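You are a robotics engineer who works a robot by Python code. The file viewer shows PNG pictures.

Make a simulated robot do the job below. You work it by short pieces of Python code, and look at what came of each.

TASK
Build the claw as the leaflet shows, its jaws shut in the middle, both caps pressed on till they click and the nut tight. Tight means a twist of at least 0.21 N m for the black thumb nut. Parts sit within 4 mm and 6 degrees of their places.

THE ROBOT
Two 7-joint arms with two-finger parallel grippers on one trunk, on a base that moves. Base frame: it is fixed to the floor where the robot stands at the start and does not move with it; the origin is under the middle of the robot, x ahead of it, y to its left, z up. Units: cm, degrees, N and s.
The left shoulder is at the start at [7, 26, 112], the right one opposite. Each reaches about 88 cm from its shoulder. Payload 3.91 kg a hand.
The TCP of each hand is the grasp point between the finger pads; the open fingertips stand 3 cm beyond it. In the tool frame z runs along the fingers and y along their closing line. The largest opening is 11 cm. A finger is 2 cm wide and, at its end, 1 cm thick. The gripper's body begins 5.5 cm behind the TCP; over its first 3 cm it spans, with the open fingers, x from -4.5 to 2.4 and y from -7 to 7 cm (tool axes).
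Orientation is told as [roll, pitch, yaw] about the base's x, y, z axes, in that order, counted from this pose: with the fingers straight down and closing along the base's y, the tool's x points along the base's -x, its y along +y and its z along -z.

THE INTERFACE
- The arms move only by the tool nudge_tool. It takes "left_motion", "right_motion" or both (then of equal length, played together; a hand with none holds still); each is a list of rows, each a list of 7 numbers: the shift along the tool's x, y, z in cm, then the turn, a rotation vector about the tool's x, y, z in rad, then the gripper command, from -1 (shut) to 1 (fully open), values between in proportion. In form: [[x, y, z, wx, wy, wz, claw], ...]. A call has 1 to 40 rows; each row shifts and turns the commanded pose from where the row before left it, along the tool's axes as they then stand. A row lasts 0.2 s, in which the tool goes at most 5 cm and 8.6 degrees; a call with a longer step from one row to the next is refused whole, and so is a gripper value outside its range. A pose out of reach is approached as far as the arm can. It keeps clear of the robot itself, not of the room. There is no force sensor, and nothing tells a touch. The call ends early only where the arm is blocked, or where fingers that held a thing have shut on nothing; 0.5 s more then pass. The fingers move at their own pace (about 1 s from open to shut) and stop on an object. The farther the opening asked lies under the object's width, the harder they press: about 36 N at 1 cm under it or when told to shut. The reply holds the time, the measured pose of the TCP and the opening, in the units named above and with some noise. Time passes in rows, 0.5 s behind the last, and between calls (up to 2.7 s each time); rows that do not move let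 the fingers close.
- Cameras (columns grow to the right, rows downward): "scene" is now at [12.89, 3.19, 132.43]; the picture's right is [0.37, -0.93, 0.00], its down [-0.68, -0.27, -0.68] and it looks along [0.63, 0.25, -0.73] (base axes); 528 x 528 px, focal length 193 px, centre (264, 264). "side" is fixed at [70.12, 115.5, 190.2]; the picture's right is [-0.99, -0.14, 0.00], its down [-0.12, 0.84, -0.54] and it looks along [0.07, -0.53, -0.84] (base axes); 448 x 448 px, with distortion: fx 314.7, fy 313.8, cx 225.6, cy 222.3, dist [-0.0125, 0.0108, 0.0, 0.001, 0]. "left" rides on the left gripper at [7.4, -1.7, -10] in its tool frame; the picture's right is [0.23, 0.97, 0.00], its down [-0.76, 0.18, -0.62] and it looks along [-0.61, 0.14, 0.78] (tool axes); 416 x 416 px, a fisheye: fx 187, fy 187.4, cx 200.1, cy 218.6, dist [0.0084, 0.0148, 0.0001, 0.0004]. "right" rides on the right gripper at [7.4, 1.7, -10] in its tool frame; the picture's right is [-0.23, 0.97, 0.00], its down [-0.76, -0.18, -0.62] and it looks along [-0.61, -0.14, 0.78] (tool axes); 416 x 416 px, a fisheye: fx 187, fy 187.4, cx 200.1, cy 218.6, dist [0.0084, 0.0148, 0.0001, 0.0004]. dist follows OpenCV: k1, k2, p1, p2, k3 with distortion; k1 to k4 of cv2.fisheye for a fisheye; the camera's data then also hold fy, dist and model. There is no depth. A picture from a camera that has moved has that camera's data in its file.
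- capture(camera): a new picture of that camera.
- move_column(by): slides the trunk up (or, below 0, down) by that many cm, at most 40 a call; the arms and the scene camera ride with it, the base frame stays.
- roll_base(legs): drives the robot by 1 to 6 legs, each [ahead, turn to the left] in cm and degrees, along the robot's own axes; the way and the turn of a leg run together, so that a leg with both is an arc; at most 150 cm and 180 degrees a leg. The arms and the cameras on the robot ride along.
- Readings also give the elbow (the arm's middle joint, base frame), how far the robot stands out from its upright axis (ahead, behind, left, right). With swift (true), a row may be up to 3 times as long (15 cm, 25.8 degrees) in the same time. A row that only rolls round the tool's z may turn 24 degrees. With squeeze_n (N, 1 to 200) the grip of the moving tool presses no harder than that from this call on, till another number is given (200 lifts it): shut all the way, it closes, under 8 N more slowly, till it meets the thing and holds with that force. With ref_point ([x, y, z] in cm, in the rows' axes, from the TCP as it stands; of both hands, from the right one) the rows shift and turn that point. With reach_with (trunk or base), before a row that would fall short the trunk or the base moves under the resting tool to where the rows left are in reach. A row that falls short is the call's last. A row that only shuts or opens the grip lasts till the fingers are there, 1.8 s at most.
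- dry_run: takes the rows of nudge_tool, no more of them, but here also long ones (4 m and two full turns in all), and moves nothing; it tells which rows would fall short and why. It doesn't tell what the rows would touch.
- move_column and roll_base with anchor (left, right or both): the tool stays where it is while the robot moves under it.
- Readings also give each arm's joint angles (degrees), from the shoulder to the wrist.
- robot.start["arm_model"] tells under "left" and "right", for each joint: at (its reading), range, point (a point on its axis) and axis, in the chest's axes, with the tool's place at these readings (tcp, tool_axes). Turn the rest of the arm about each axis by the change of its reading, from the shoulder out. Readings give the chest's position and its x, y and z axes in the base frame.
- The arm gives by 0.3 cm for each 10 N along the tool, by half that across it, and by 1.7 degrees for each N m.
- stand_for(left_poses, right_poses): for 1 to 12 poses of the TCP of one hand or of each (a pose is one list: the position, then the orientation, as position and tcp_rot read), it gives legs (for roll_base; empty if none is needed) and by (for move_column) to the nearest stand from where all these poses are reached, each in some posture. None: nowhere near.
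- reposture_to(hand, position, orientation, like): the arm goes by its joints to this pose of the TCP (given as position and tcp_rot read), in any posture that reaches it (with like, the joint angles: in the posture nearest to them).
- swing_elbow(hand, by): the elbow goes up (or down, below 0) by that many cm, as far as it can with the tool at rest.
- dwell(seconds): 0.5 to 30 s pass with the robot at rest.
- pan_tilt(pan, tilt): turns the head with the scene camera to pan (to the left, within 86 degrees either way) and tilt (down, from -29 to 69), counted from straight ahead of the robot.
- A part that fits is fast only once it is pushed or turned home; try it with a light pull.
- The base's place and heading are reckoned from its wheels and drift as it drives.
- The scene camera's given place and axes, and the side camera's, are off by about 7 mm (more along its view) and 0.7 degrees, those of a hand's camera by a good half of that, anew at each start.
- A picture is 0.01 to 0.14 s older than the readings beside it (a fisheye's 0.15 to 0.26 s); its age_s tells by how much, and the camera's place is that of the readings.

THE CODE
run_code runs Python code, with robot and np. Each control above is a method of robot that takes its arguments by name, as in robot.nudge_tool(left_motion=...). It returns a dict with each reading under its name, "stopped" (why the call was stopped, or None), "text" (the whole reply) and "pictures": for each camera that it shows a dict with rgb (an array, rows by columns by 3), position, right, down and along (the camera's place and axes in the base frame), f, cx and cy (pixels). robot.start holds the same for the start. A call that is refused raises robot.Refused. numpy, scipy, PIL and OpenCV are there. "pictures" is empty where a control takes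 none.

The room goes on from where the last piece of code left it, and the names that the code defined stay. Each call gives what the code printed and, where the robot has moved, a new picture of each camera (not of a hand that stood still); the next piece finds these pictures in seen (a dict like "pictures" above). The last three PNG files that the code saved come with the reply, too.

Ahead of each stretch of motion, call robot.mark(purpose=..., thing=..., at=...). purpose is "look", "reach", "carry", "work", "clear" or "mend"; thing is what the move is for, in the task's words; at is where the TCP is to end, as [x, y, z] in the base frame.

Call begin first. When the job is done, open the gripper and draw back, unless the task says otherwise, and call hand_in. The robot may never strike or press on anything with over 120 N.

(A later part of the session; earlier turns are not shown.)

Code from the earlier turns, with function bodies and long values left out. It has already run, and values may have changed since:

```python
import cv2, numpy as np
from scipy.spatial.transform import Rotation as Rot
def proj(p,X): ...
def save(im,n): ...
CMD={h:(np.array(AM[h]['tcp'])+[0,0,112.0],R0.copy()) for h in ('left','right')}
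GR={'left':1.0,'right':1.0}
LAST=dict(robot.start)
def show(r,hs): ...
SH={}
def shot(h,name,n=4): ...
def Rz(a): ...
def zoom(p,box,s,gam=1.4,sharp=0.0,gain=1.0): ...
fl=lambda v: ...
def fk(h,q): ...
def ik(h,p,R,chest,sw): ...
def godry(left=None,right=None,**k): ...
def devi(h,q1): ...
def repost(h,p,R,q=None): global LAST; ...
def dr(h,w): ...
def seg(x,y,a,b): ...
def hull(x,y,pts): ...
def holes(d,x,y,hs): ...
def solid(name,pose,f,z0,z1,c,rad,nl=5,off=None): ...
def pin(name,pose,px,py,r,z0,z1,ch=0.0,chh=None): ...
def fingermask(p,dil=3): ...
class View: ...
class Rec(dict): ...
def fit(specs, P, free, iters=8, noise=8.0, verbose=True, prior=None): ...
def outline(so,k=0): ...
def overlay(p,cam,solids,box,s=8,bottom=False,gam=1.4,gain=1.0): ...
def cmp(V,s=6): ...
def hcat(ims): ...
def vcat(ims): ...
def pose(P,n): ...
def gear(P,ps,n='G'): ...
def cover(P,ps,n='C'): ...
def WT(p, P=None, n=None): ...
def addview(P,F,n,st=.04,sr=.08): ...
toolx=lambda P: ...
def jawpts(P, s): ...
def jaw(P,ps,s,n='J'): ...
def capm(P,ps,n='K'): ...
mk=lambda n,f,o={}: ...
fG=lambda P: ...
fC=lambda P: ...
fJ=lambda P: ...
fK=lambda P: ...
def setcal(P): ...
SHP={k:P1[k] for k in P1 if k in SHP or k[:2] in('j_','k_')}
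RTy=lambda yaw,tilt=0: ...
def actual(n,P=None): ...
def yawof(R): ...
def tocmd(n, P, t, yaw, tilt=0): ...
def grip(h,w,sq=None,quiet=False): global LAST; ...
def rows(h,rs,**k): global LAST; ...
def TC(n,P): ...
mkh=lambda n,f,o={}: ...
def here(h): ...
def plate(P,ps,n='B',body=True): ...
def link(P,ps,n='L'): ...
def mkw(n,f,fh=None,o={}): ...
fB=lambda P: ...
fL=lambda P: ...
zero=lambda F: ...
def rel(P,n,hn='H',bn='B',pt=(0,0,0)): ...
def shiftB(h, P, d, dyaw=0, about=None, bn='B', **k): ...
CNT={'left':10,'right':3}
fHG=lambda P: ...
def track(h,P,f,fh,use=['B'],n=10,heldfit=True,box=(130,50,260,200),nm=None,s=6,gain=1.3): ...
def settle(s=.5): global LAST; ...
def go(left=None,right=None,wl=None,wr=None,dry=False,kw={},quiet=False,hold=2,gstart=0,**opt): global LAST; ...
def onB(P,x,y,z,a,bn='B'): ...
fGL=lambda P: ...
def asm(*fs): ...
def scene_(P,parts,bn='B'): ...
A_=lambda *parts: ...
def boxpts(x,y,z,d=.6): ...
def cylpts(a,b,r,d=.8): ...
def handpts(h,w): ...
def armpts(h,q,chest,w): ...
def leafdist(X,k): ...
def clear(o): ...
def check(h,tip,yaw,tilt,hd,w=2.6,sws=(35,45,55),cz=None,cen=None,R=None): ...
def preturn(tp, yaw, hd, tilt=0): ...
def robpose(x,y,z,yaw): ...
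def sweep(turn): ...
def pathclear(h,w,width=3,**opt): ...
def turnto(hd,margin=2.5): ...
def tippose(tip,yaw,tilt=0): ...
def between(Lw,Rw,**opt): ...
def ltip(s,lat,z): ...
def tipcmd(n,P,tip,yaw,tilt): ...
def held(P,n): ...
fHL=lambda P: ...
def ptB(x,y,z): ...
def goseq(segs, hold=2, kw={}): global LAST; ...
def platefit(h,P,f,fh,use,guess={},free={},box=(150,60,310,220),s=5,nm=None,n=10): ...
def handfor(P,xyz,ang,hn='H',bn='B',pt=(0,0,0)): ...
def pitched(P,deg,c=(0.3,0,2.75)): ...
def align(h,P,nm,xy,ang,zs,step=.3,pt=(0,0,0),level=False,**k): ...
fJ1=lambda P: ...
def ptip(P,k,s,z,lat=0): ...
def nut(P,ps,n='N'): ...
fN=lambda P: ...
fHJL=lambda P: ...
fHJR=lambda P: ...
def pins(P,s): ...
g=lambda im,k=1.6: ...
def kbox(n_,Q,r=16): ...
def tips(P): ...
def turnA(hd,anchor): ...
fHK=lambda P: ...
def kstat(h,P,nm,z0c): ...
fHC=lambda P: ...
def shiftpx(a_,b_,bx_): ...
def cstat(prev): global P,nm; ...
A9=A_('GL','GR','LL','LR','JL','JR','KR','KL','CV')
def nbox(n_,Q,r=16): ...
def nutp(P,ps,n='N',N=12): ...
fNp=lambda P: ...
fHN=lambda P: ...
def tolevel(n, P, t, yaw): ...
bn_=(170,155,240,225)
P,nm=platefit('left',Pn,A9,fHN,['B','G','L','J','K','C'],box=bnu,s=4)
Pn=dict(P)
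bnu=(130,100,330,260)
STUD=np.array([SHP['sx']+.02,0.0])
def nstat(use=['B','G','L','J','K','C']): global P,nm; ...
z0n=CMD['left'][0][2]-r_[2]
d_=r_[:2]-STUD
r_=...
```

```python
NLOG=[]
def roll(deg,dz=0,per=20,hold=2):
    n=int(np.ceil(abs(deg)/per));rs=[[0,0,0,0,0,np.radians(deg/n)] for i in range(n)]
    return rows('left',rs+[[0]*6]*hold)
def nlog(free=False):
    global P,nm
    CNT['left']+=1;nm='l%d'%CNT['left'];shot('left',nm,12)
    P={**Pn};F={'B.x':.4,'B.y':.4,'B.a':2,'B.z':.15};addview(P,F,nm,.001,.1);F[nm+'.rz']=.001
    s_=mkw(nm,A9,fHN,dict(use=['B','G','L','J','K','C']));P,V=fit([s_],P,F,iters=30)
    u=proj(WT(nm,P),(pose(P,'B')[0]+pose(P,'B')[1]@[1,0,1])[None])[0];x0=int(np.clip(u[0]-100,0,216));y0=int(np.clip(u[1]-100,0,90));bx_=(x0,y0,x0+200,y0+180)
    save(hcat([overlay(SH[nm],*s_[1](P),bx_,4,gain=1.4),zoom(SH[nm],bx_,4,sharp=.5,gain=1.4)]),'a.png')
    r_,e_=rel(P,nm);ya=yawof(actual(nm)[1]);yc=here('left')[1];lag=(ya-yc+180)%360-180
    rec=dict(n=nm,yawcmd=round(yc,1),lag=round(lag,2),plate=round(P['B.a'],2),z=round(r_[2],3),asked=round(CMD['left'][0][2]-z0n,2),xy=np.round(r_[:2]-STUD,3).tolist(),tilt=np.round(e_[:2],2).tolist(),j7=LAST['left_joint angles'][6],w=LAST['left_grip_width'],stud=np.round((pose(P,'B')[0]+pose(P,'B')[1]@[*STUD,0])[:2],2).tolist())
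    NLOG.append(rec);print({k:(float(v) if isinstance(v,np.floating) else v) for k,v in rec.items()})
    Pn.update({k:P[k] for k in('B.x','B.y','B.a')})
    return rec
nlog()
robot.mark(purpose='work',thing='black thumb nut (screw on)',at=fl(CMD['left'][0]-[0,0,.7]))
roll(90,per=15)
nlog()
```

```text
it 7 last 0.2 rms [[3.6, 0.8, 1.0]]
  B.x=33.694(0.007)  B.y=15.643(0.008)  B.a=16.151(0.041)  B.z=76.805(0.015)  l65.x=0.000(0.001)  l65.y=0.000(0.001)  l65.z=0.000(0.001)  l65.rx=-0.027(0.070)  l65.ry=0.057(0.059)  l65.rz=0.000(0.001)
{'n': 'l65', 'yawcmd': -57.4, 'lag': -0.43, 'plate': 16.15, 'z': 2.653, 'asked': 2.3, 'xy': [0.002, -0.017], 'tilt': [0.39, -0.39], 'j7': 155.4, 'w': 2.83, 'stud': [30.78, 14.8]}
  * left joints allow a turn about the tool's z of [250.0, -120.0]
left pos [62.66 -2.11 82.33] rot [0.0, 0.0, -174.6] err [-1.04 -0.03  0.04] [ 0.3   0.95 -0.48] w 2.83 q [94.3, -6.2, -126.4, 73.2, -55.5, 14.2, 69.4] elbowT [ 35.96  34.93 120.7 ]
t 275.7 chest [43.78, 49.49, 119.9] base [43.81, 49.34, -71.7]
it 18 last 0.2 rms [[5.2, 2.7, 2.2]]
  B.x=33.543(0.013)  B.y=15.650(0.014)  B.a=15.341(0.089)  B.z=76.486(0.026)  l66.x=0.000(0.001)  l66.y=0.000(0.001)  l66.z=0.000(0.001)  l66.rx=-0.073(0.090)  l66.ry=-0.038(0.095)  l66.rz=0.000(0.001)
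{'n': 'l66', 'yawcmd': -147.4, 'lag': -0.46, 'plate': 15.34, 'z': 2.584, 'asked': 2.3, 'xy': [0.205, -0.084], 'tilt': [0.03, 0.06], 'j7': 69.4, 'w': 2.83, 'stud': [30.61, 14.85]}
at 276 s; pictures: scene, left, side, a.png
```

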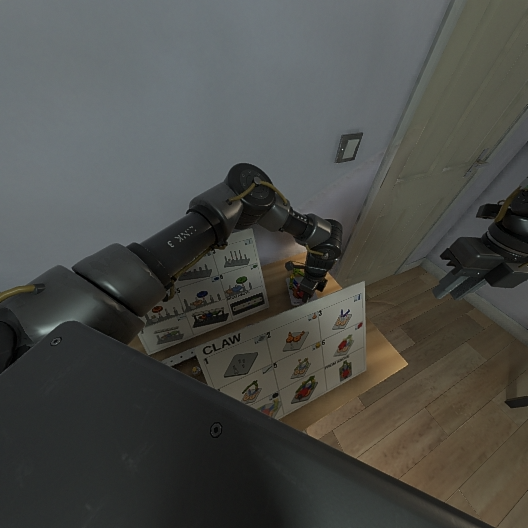

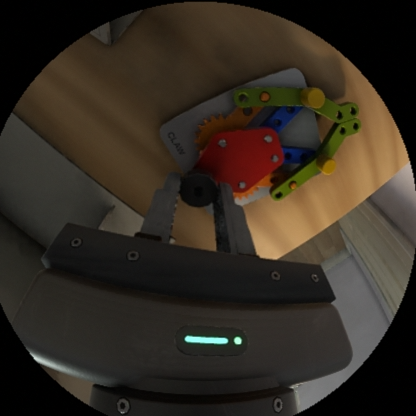

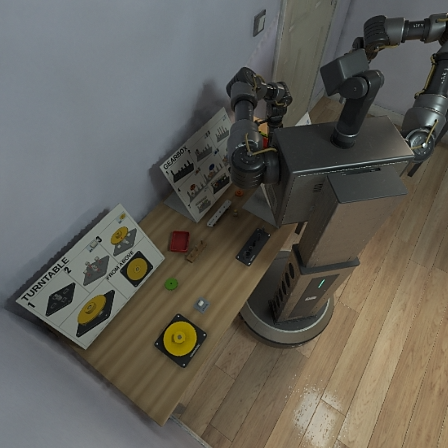

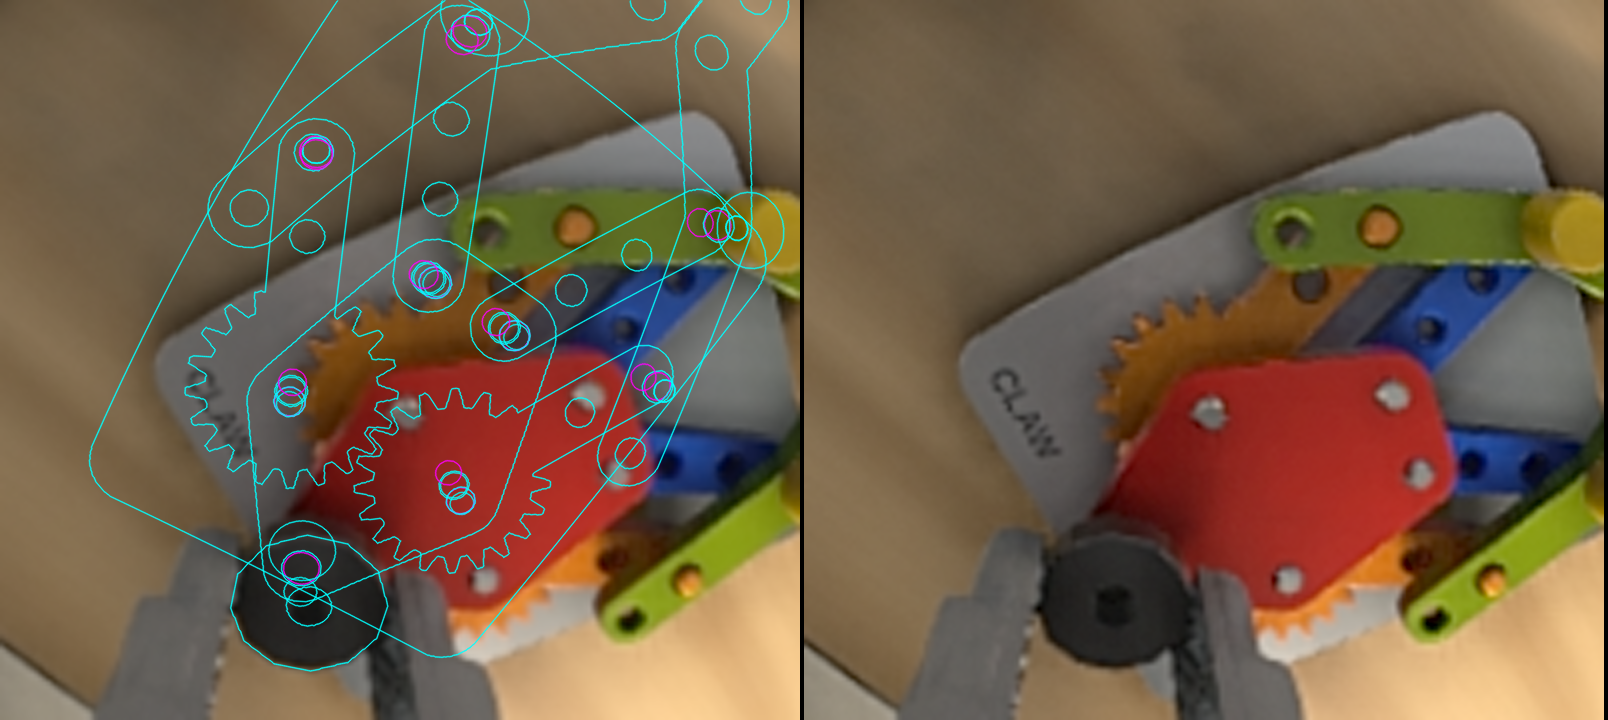

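```python
def refit(n_,angs):
    out=[]
    for a0 in angs:
        Z={**Pn,'B.a':a0,'B.z':76.8};ta=actual(n_)[0];o=ta-Rz(a0)@[*STUD,0];Z['B.x'],Z['B.y']=o[:2]
        F={'B.x':.3,'B.y':.3,'B.a':3,'B.z':.1};addview(Z,F,n_,.001,.1);F[n_+'.rz']=.001
        Z,V=fit([mkw(n_,A9,fHN,dict(use=['B','G','L','J','K','C']))],Z,F,iters=30);out.append(Z)
    return out
def coarse(n_):
    # plate angle from the two yellow caps
    Z={};addview(Z,{},n_,.1,.1);ta=actual(n_)[0];im=cv2.GaussianBlur(SH[n_]['rgb'].astype(np.float32),(0,0),2);best=[]
    for a0 in np.arange(-90,90,.5):
        pts=np.array([ta*[1,1,0]+Rz(a0)@[x-STUD[0],y,0]+[0,0,76.8+z] for x,y,z in[(7.75,2.9,2.85),(7.75,-2.9,2.85),(3,0,1.66),(1.7,1.6,1.66),(1.7,-1.6,1.66),(5.6,1.9,.8),(5.6,-1.9,.8),(6,3.5,1.55),(6,-3.5,1.55)]])
        u=np.clip(np.round(proj(WT(n_,Z),pts)).astype(int),0,415);c=im[u[:,1],u[:,0]]
        s=(np.minimum(c[:2,0],c[:2,1])-c[:2,2]).sum()+(c[2:5,0]-c[2:5,1]).sum()+(c[5:7,2]-c[5:7,0]).sum()+(c[7:,1]-c[7:,0]).sum()*2;best.append((s,a0))
    return max(best)[1]
a0=coarse('l66');print(a0)
P=refit('l66',[a0])[0];print(rel(P,'l66'))
s_=mkw('l66',A9,fHN,{});bx_=(150,50,370,220)
save(hcat([overlay(SH['l66'],*s_[1](P),bx_,4,gain=1.4),zoom(SH['l66'],bx_,4,sharp=.5,gain=1.4)]),'c.png')
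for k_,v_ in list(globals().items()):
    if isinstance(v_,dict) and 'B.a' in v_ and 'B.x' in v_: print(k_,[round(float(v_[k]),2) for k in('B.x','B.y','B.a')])
```

```text
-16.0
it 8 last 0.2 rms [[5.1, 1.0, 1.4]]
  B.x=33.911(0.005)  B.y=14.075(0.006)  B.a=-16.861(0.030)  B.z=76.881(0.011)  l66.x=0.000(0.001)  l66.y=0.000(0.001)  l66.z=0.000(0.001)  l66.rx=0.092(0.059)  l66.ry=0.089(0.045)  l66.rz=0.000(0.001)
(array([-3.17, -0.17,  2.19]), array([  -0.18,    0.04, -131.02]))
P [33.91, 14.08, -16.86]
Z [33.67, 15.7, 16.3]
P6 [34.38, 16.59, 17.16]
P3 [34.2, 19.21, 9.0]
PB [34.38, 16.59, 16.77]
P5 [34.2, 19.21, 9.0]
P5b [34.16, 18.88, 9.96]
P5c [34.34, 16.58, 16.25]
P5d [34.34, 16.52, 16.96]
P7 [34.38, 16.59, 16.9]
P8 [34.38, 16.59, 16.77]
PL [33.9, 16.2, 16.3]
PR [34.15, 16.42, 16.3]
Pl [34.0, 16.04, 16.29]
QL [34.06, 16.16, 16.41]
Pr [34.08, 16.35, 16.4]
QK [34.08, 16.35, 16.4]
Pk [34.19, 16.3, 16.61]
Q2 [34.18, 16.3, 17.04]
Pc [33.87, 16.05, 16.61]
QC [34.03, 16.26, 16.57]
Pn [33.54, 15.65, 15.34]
at 276 s; pictures: c.png
```

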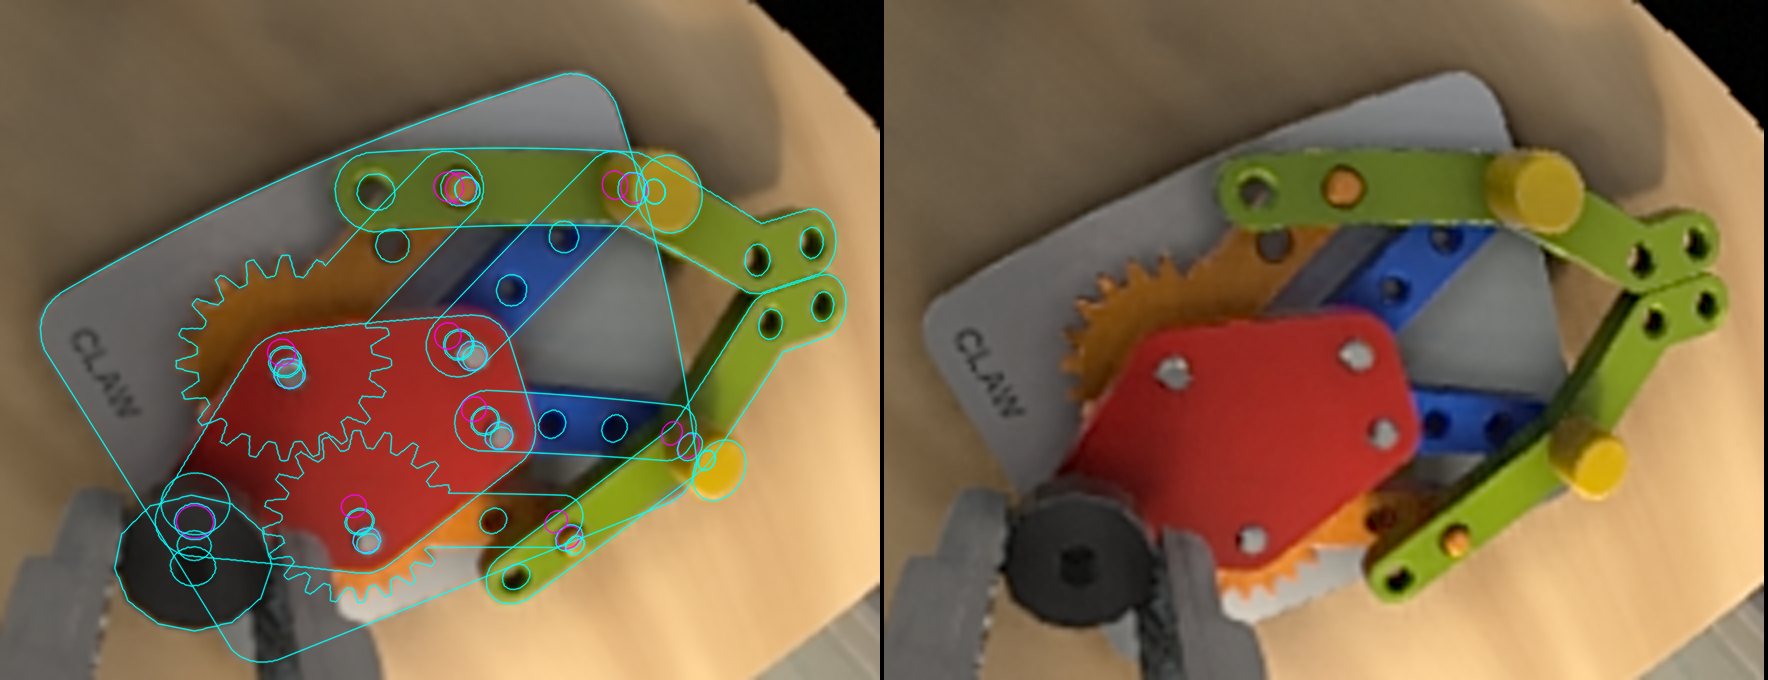

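```python
Pn.update({k:P[k] for k in('B.x','B.y','B.a')})
for n_,Z0 in(('l65',{**Pn,'B.x':33.69,'B.y':15.64,'B.a':16.15}),('l66',P)):
    Z=dict(Z0);F={'B.x':.5,'B.y':.5,'B.a':3,'B.z':.4};addview(Z,F,n_,.001,2);F[n_+'.rz']=.001
    Z,V=fit([mkw(n_,A9,fHN,dict(use=['B','G','L','C']))],Z,F,iters=40);print(n_,rel(Z,n_),actual(n_)[0])
    Z,V=fit([mkw(n_,A9,fHN,dict(use=['H']))],Z,{'H.x':.3,'H.y':.3,'H.z':.1,'H.a':5,'H.ry':3},iters=25)
save(hcat([zoom(SH[n_],bn_,8,sharp=.5,gain=2.5) for n_ in('l63','l65','l66')]),'c.png')
```

```text
it 2 last 0.2 rms [[3.4, 0.8, 0.7]]
  B.x=33.697(0.011)  B.y=15.647(0.011)  B.a=16.152(0.060)  B.z=76.801(0.020)  l65.x=0.000(0.001)  l65.y=0.000(0.001)  l65.z=0.000(0.001)  l65.rx=0.034(0.115)  l65.ry=0.049(0.118)  l65.rz=0.000(0.001)
l65 (array([-3.04, -0.02,  2.66]), array([  0.43,  -0.34, -74.  ])) [30.73 14.76 82.68]
it 2 last 0.2 rms [[2.1, 0.8, 0.4]]
  H.x=0.055(0.043)  H.y=0.039(0.008)  H.z=3.148(0.062)  H.a=-1.244(1.035)  H.ry=0.786(1.223)
it 7 last 0.1 rms [[4.5, 1.1, 1.2]]
  B.x=33.927(0.010)  B.y=14.058(0.008)  B.a=-16.703(0.047)  B.z=76.903(0.017)  l66.x=0.000(0.001)  l66.y=0.000(0.001)  l66.z=0.000(0.001)  l66.rx=-0.180(0.092)  l66.ry=-0.062(0.104)  l66.rz=0.000(0.001)
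l66 (array([-3.18, -0.17,  2.17]), array([   0.13,    0.03, -131.17])) [30.8  14.84 82.29]
it 2 last 0.3 rms [[1.7, 0.5, 0.2]]
  H.x=0.049(0.050)  H.y=0.041(0.014)  H.z=3.177(0.072)  H.a=0.146(1.314)  H.ry=2.534(1.112)
at 276 s; pictures: c.png
```

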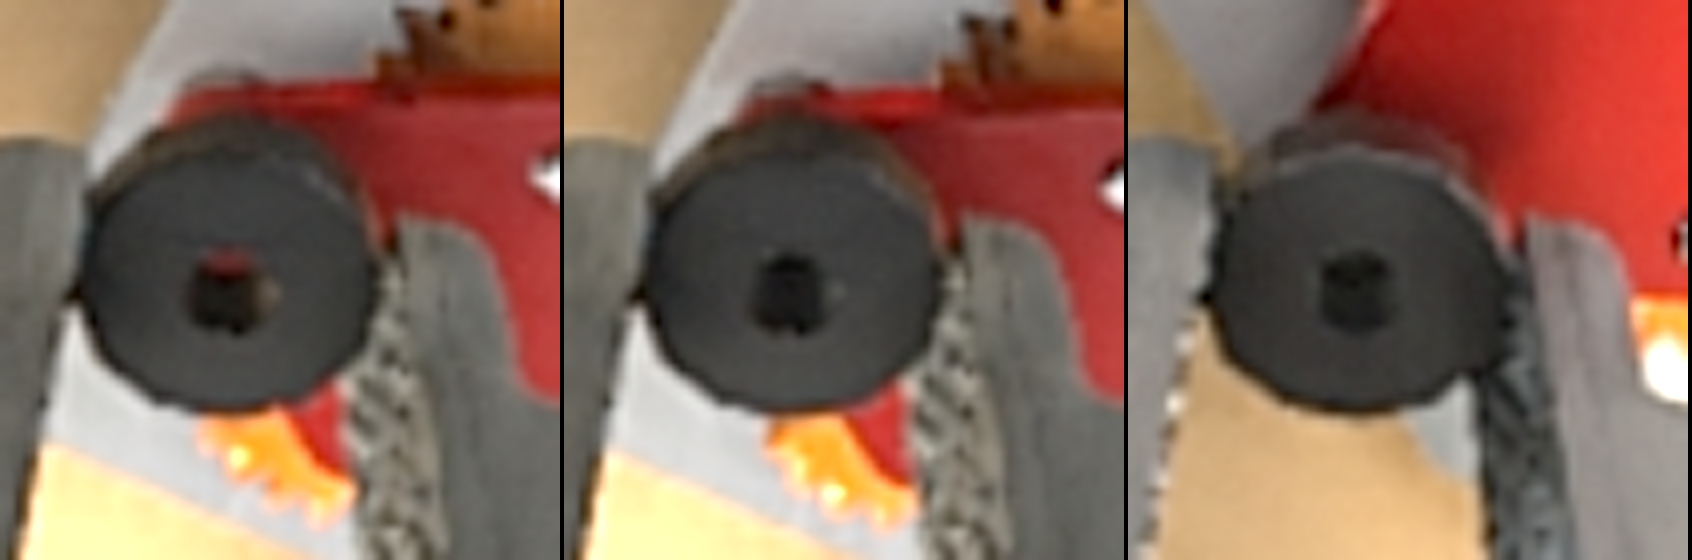

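```python
Pn.update({'H.x':.14,'H.z':3.2})
def nlog():
    global P,nm
    CNT['left']+=1;nm='l%d'%CNT['left'];shot('left',nm,12)
    P=refit(nm,[coarse(nm)])[0];s_=mkw(nm,A9,fHN,{})
    u=proj(WT(nm,P),(pose(P,'B')[0]+pose(P,'B')[1]@[2.5,0,1])[None])[0];x0=int(np.clip(u[0]-110,0,196));y0=int(np.clip(u[1]-100,0,90));bx_=(x0,y0,x0+220,y0+180)
    save(hcat([overlay(SH[nm],*s_[1](P),bx_,4,gain=1.4),zoom(SH[nm],bx_,4,sharp=.5,gain=1.4)]),'a.png')
    r_,e_=rel(P,nm);ya=yawof(actual(nm)[1]);yc=here('left')[1];lag=(ya-yc+180)%360-180
    zr=actual(nm)[0][2]-80.02;za=CMD['left'][0][2]-z0n
    rec=dict(n=nm,yawcmd=round(yc,1),lag=round(lag,2),plate=round(P['B.a'],2),z=round(r_[2],3),zread=round(zr,3),asked=round(za,2),F=round((zr-za)/.03),xy=np.round(r_[:2]-STUD,3).tolist(),tilt=np.round(e_[:2],2).tolist(),j7=LAST['left_joint angles'][6],w=LAST['left_grip_width'],stud=np.round((pose(P,'B')[0]+pose(P,'B')[1]@[*STUD,0])[:2],2).tolist())
    NLOG.append(rec);print({k:(float(v) if isinstance(v,np.floating) else v) for k,v in rec.items()})
    Pn.update({k:P[k] for k in('B.x','B.y','B.a')})
    return rec
shiftB('left',Pn,[[0,0,-.5]],step=.17)
nlog()
print(robot.dry_run(left_motion=[[0,0,0,0,0,.3,-1]]*3,ref_point=[.15,0,0])['text'])
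```

```text
* left joints allow a turn about the tool's z of [250.0, -120.0]
left pos [62.69 -2.08 82.31] rot [0.0, 0.2, -174.6] err [-1.01  0.    0.52] [ 0.32  0.75 -0.48] w 2.83 q [94.2, -6.2, -126.4, 73.1, -55.5, 14.0, 69.4] elbowT [ 35.86  35.06 120.6 ]
t 276.9 chest [43.77, 49.68, 119.84] base [43.81, 49.34, -71.7]
it 13 last 0.2 rms [[4.9, 1.0, 1.4]]
  B.x=33.914(0.005)  B.y=14.136(0.006)  B.a=-17.027(0.029)  B.z=76.833(0.011)  l67.x=0.000(0.001)  l67.y=0.000(0.001)  l67.z=0.000(0.001)  l67.rx=0.161(0.061)  l67.ry=0.103(0.047)  l67.rz=0.000(0.001)
{'n': 'l67', 'yawcmd': -147.4, 'lag': -0.45, 'plate': -17.03, 'z': 2.185, 'zread': 2.197, 'asked': 1.8, 'F': 13, 'xy': [-0.046, -0.097], 'tilt': [-0.16, 0.21], 'j7': 69.4, 'w': 2.83, 'stud': [31.01, 15.03]}
every row is in reach
at 277 s; pictures: scene, side, a.png
```

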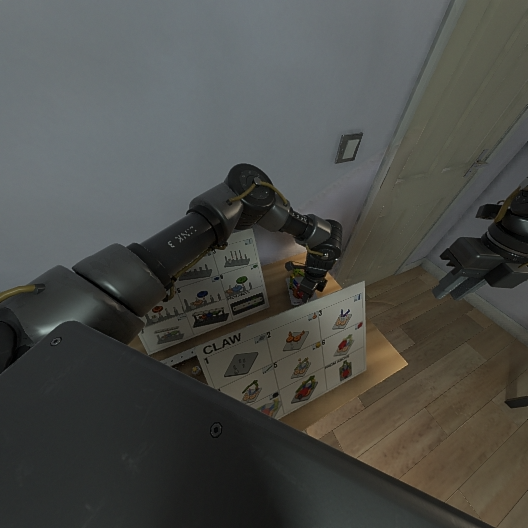

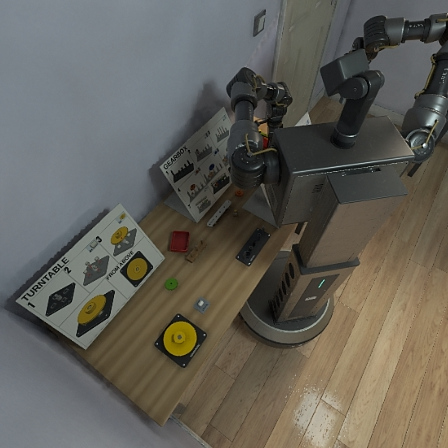

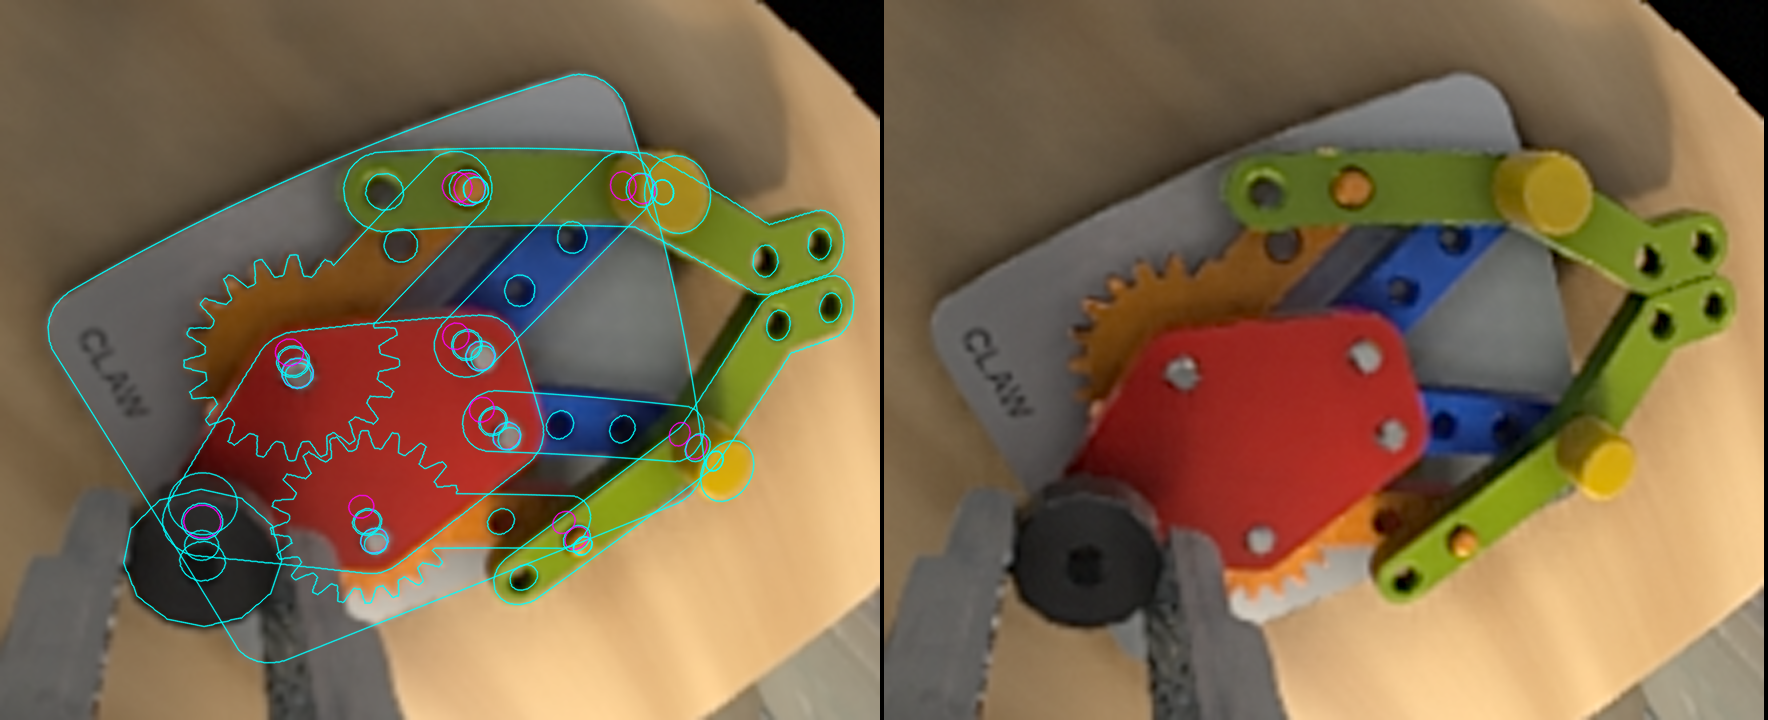

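```python
NREF=np.array([.17,.02,0])
def screw(deg,dz=0,per=15,hold=2):
    # clockwise about the nut's axis; the first row also feeds down by dz
    global LAST
    a1=min(8,abs(deg))*np.sign(deg);rest=deg-a1;n=int(np.ceil(abs(rest)/per))
    rs=[[0,0,float(dz),0,0,float(np.radians(a1))]]+[[0,0,0,0,0,float(np.radians(rest/n))] for i in range(n)]+[[0]*6]*hold
    rs=[r_+[float(GR['left'])] for r_ in rs];rp=[float(x) for x in NREF]
    t=robot.dry_run(left_motion=rs,ref_point=rp)['text'];assert t=='every row is in reach',t
    r=robot.nudge_tool(left_motion=rs,ref_point=rp);LAST=r
    p,R=CMD['left'];R2=R@Rot.from_rotvec([0,0,np.radians(deg)]).as_matrix();CMD['left']=(p+R@(NREF+[0,0,dz])-R2@NREF,R2)
    show(r,['left']);assert not r['stopped'],r['text']
screw(90,dz=.2)
nlog()
```

```text
* left joints allow a turn about the tool's z of [160.0, -210.0]
left pos [62.92 -1.73 82.35] rot [-0.3, 0.2, 95.5] err [-0.96  0.19  0.75] [ 0.13  0.63 -0.38] w 2.83 q [93.5, -5.4, -125.2, 73.5, -56.6, 12.6, -21.2] elbowT [ 36.26  35.12 120.6 ]
t 278.8 chest [43.69, 49.8, 120.07] base [43.81, 49.34, -71.7]
it 16 last 0.2 rms [[5.5, 1.2, 1.7]]
  B.x=33.899(0.005)  B.y=14.094(0.005)  B.a=-17.629(0.023)  B.z=76.914(0.010)  l68.x=0.000(0.001)  l68.y=0.000(0.001)  l68.z=0.000(0.001)  l68.rx=-0.347(0.053)  l68.ry=0.015(0.058)  l68.rz=0.000(0.001)
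{'n': 'l68', 'yawcmd': 122.6, 'lag': -0.35, 'plate': -17.63, 'z': 2.182, 'zread': 2.274, 'asked': 1.6, 'F': 22, 'xy': [-0.1, 0.015], 'tilt': [-0.09, 0.55], 'j7': -21.2, 'w': 2.83, 'stud': [31.0, 15.01]}
at 279 s; pictures: scene, left, side, a.png
```

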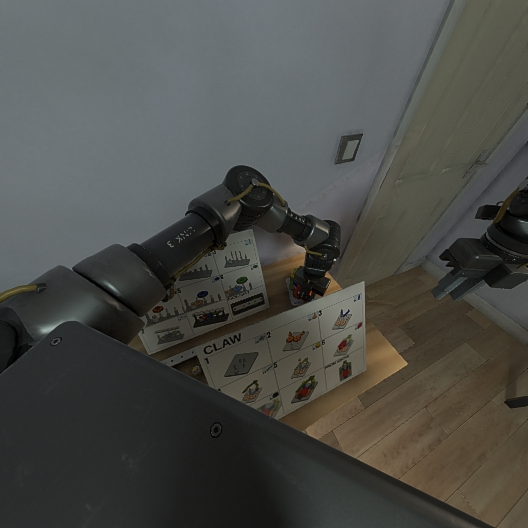

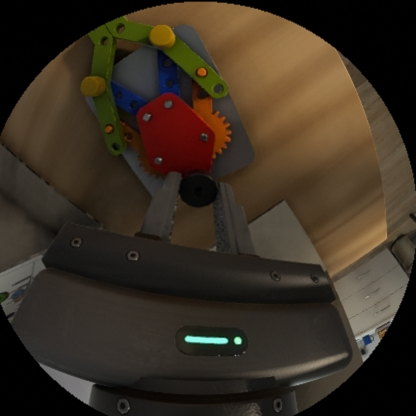

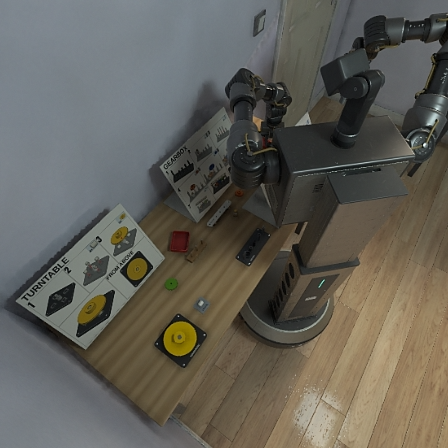

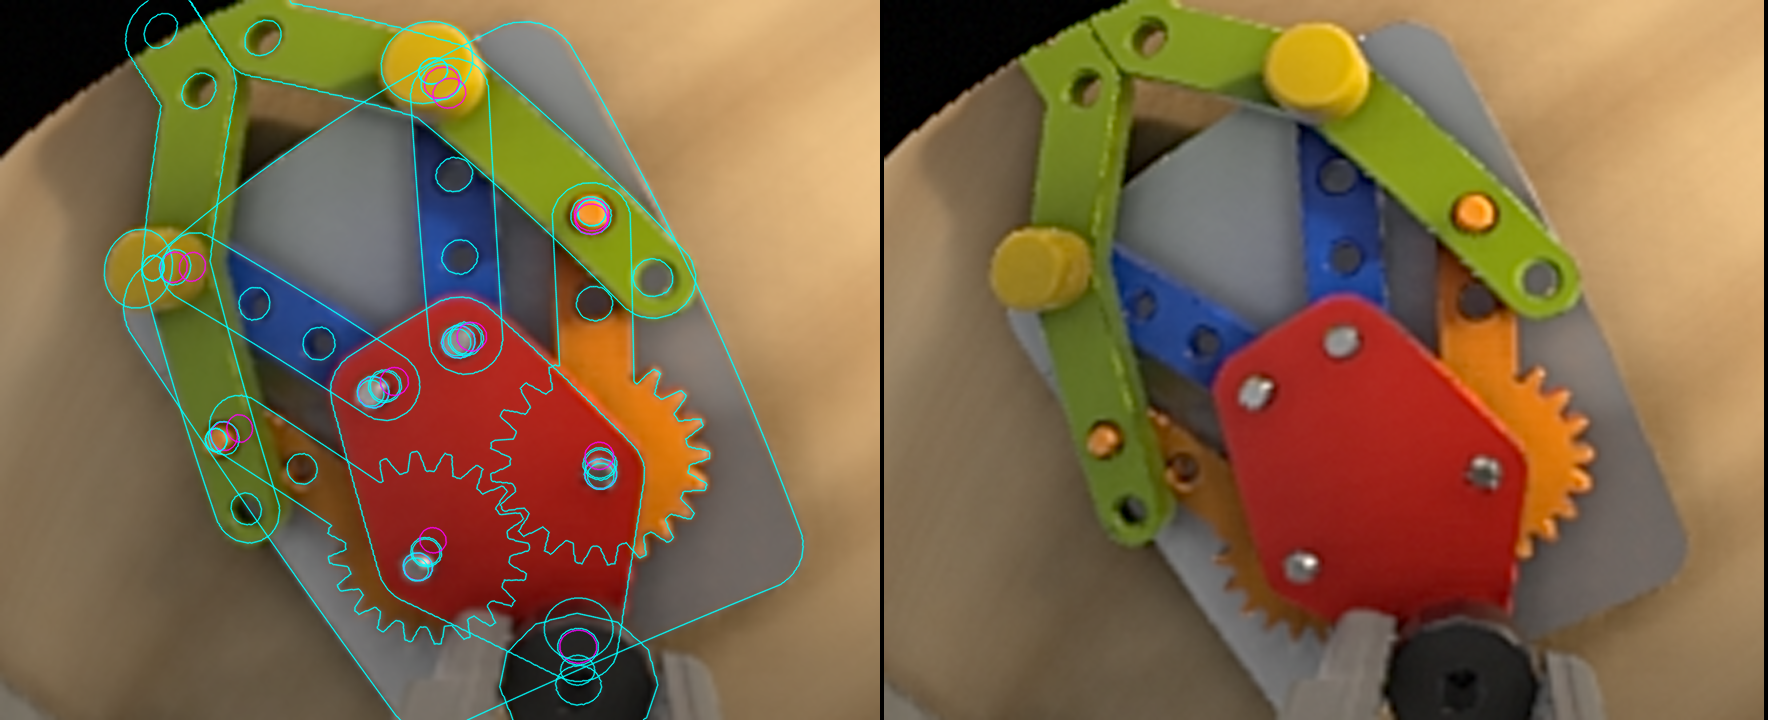

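```python
NREF=np.array([.2,.02,0])
a_prev=NLOG[-1]['plate']
for i in range(2):
    screw(70,dz=0,per=21)
    rec=nlog()
    if abs(rec['plate']-a_prev)>3 or rec['lag']>0: break
save(hcat([zoom(SH[n_],bn_,6,sharp=.5,gain=3) for n_ in('l67','l68',NLOG[-2]['n'],nm)]),'c.png')
```

```text
* left joints allow a turn about the tool's z of [90.0, -280.0]
left pos [63.11 -1.84 82.19] rot [-0.4, -0.1, 25.4] err [-0.96  0.21  0.59] [-0.02  0.69 -0.48] w 2.83 q [94.6, -5.6, -126.8, 74.0, -55.0, 13.7, -90.4] elbowT [ 36.16  35.12 121.21]
t 280.2 chest [43.74, 49.75, 119.66] base [43.81, 49.34, -71.7]
it 13 last 0.2 rms [[6.6, 1.4, 2.0]]
  B.x=33.976(0.006)  B.y=14.145(0.005)  B.a=-17.595(0.029)  B.z=76.754(0.012)  l69.x=0.000(0.001)  l69.y=0.000(0.001)  l69.z=0.000(0.001)  l69.rx=-0.252(0.059)  l69.ry=0.300(0.049)  l69.rz=0.000(0.001)
{'n': 'l69', 'yawcmd': 52.6, 'lag': -0.48, 'plate': -17.6, 'z': 2.214, 'zread': 2.147, 'asked': 1.61, 'F': 18, 'xy': [-0.105, 0.004], 'tilt': [-0.33, 0.27], 'j7': -90.4, 'w': 2.83, 'stud': [31.08, 15.06]}
  * left joints allow a turn about the tool's z of [20.0, -350.0]
left pos [63.05 -2.16 82.08] rot [0.2, -0.3, -44.6] err [-0.96  0.11  0.48] [ 0.24  0.6  -0.48] w 2.83 q [96.8, -7.6, -132.3, 74.4, -49.5, 16.8, -157.3] elbowT [ 35.22  34.59 122.08]
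t 281.5 chest [43.73, 49.73, 119.66] base [43.81, 49.34, -71.7]
it 11 last 0.3 rms [[5.2, 2.7, 1.1]]
  B.x=34.240(0.018)  B.y=14.225(0.014)  B.a=-15.505(0.121)  B.z=76.490(0.034)  l70.x=0.000(0.001)  l70.y=0.000(0.001)  l70.z=0.000(0.001)  l70.rx=0.001(0.096)  l70.ry=-0.021(0.098)  l70.rz=0.000(0.001)
{'n': 'l70', 'yawcmd': -17.4, 'lag': -0.49, 'plate': -15.51, 'z': 2.417, 'zread': 2.088, 'asked': 1.61, 'F': 16, 'xy': [-0.239, -0.08], 'tilt': [0.13, -0.42], 'j7': -157.3, 'w': 2.83, 'stud': [31.31, 15.04]}
at 282 s; pictures: scene, left, side, a.png, c.png
```

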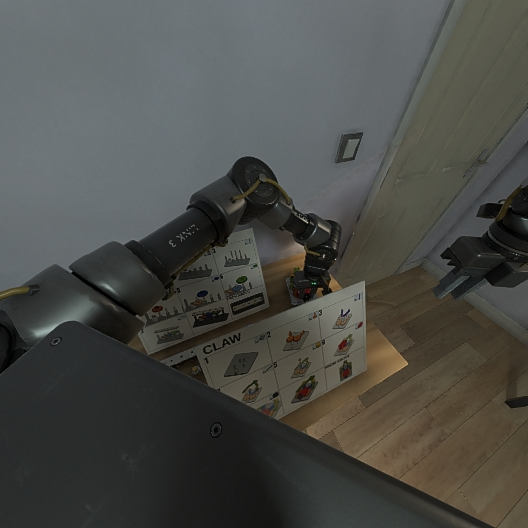

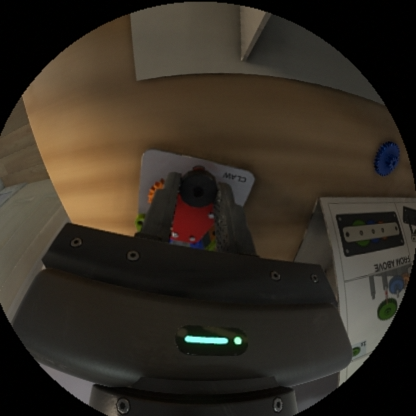

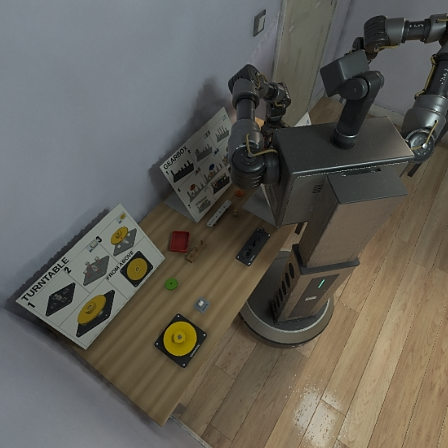

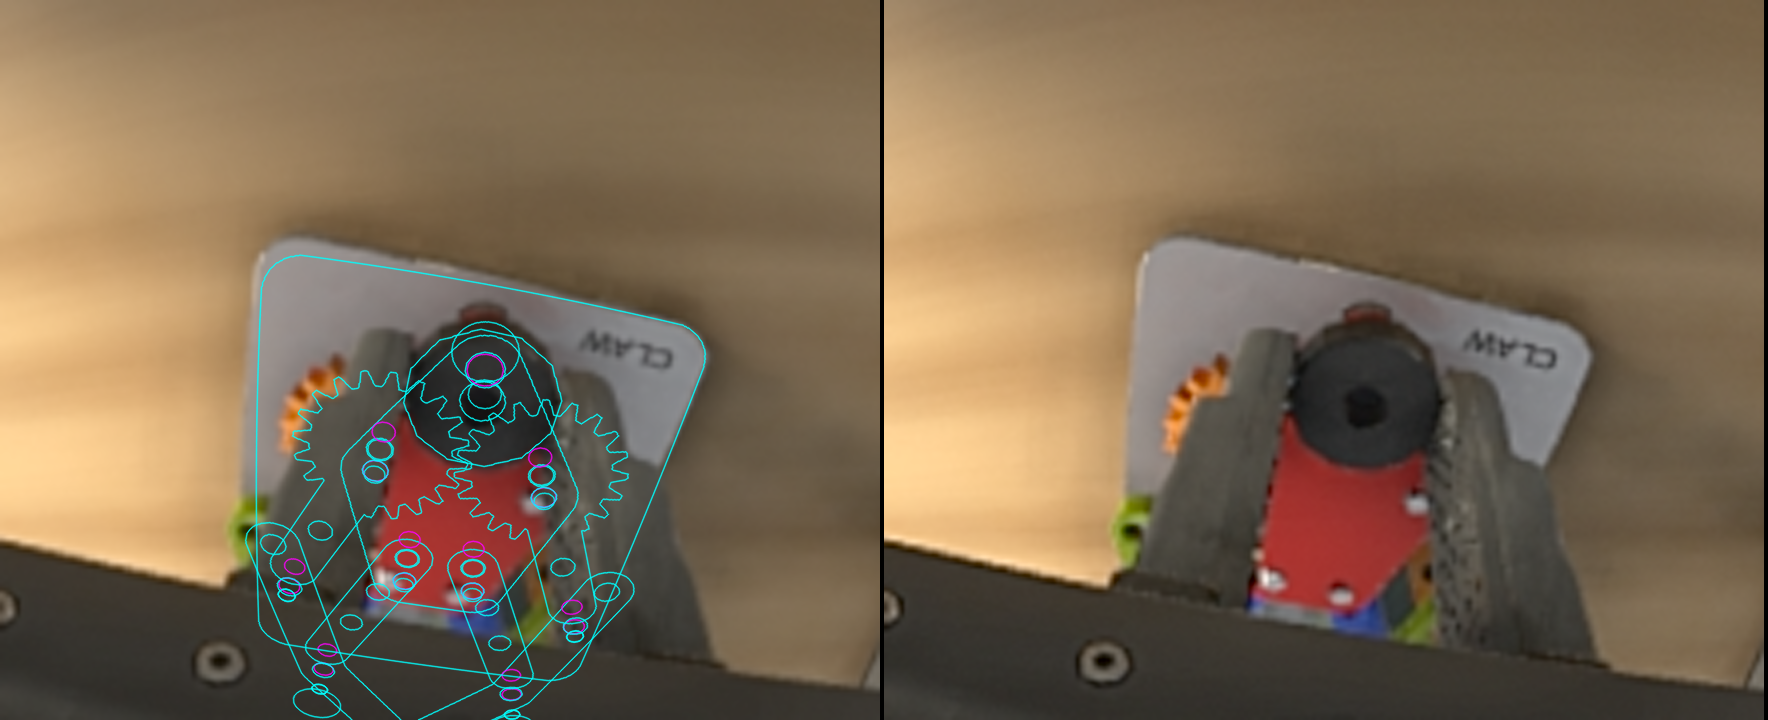

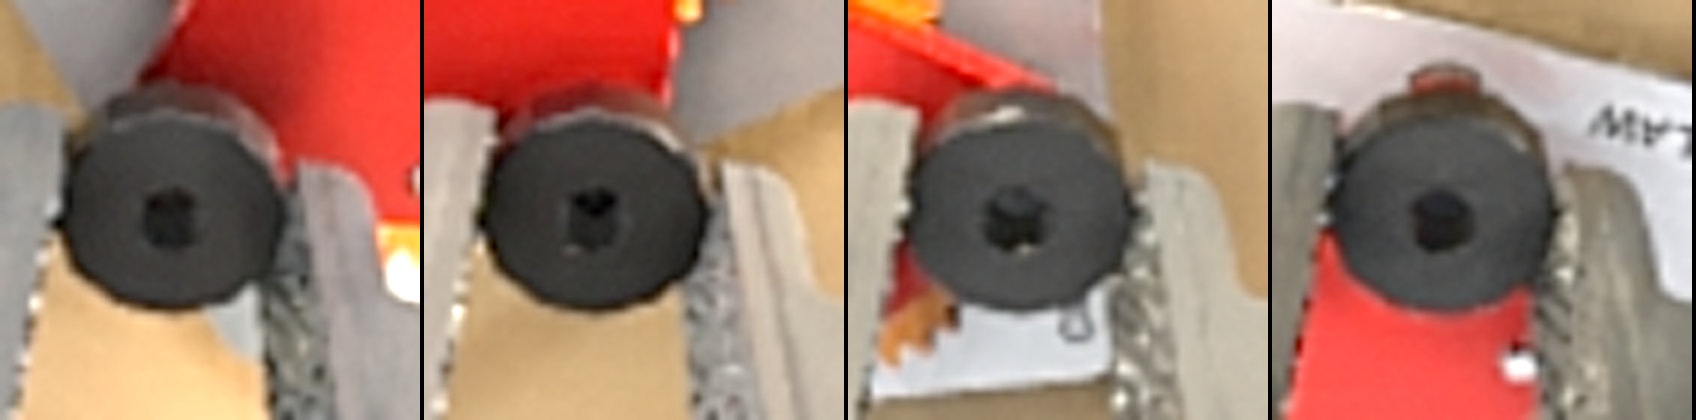

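```python
def refit(n_,angs,use=['B','G','L','J','K','C']):
    out=[]
    for a0 in angs:
        Z={**Pn,'B.a':a0,'B.z':76.8};ta,Ra=actual(n_);o=ta+Ra@[.15,0,3]-Rz(a0)@[*STUD,0];Z['B.x'],Z['B.y']=o[:2]
        F={'B.x':.3,'B.y':.3,'B.a':3,'B.z':.1};addview(Z,F,n_,.001,.1);F[n_+'.rz']=.001
        Z,V=fit([mkw(n_,A9,fHN,dict(use=use))],Z,F,iters=40);out.append(Z)
    return out
Pn['H.x']=0
Zs=refit('l70',[-19,-21]);P=Zs[0];print([rel(Z,'l70') for Z in Zs])
s_=mkw('l70',A9,fHN,{});bx_=(120,130,280,260)
save(hcat([overlay(SH['l70'],*s_[1](Z),bx_,5,gain=1.4) for Z in Zs]),'c.png')
for n_ in('l57','l63','l65','l66','l67','l68','l69','l70'):
    Z={**Pn,'H.x':0,'H.z':3.2};addview(Z,{},n_,.1,.1);print(n_,end=' ')
    Z,V=fit([mkh(n_,fHN)],Z,{'H.x':.3,'H.y':.3,'H.z':.3,'H.a':8,'H.ry':3},iters=30)
```

```text
it 5 last 0.2 rms [[3.3, 0.6, 0.4]]
  B.x=33.882(0.012)  B.y=14.047(0.011)  B.a=-18.216(0.096)  B.z=76.840(0.021)  l70.x=0.000(0.001)  l70.y=0.000(0.001)  l70.z=-0.000(0.001)  l70.rx=-0.009(0.093)  l70.ry=0.007(0.096)  l70.rz=0.000(0.001)
it 10 last 0.2 rms [[3.3, 0.6, 0.4]]
  B.x=33.880(0.012)  B.y=14.047(0.011)  B.a=-18.205(0.097)  B.z=76.847(0.021)  l70.x=0.000(0.001)  l70.y=0.000(0.001)  l70.z=0.000(0.001)  l70.rx=-0.006(0.091)  l70.ry=0.008(0.095)  l70.rz=0.000(0.001)
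[(array([-2.85,  0.05,  2.07]), array([ 0.11, -0.4 ,  0.31])), (array([-2.85,  0.05,  2.06]), array([ 0.11, -0.39,  0.3 ]))]
l57 it 2 last 0.2 rms [[3.2, 0.2, 0.3]]
  H.x=-0.001(0.046)  H.y=0.038(0.014)  H.z=3.249(0.072)  H.a=-0.559(1.260)  H.ry=1.609(1.066)
l63 it 1 last 0.3 rms [[3.2, 1.3, 1.2]]
  H.x=0.044(0.065)  H.y=0.039(0.011)  H.z=3.182(0.094)  H.a=-0.631(1.002)  H.ry=0.548(1.659)
l65 it 2 last 0.2 rms [[4.1, 1.2, 1.4]]
  H.x=0.027(0.054)  H.y=0.038(0.011)  H.z=3.202(0.081)  H.a=-1.961(1.030)  H.ry=0.214(1.506)
l66 it 2 last 0.1 rms [[1.9, 0.4, 0.4]]
  H.x=0.004(0.080)  H.y=0.044(0.017)  H.z=3.238(0.116)  H.a=0.204(1.489)  H.ry=2.103(1.406)
l67 it 3 last 0.1 rms [[1.9, 0.4, 0.4]]
  H.x=0.065(0.071)  H.y=0.040(0.017)  H.z=3.154(0.105)  H.a=0.168(1.379)  H.ry=2.624(1.256)
l68 it 2 last 0.2 rms [[2.1, 0.6, 0.3]]
  H.x=-0.047(0.075)  H.y=0.043(0.017)  H.z=3.308(0.109)  H.a=1.029(1.350)  H.ry=1.619(1.133)
l69 it 2 last 0.2 rms [[4.2, 1.7, 0.7]]
  H.x=0.027(0.065)  H.y=0.057(0.024)  H.z=3.200(0.101)  H.a=-2.561(1.543)  H.ry=2.674(1.363)
l70 it 2 last 0.3 rms [[2.3, 0.7, 0.3]]
  H.x=0.020(0.051)  H.y=0.039(0.017)  H.z=3.197(0.085)  H.a=1.742(1.503)  H.ry=1.332(1.710)
at 282 s; pictures: c.png
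```

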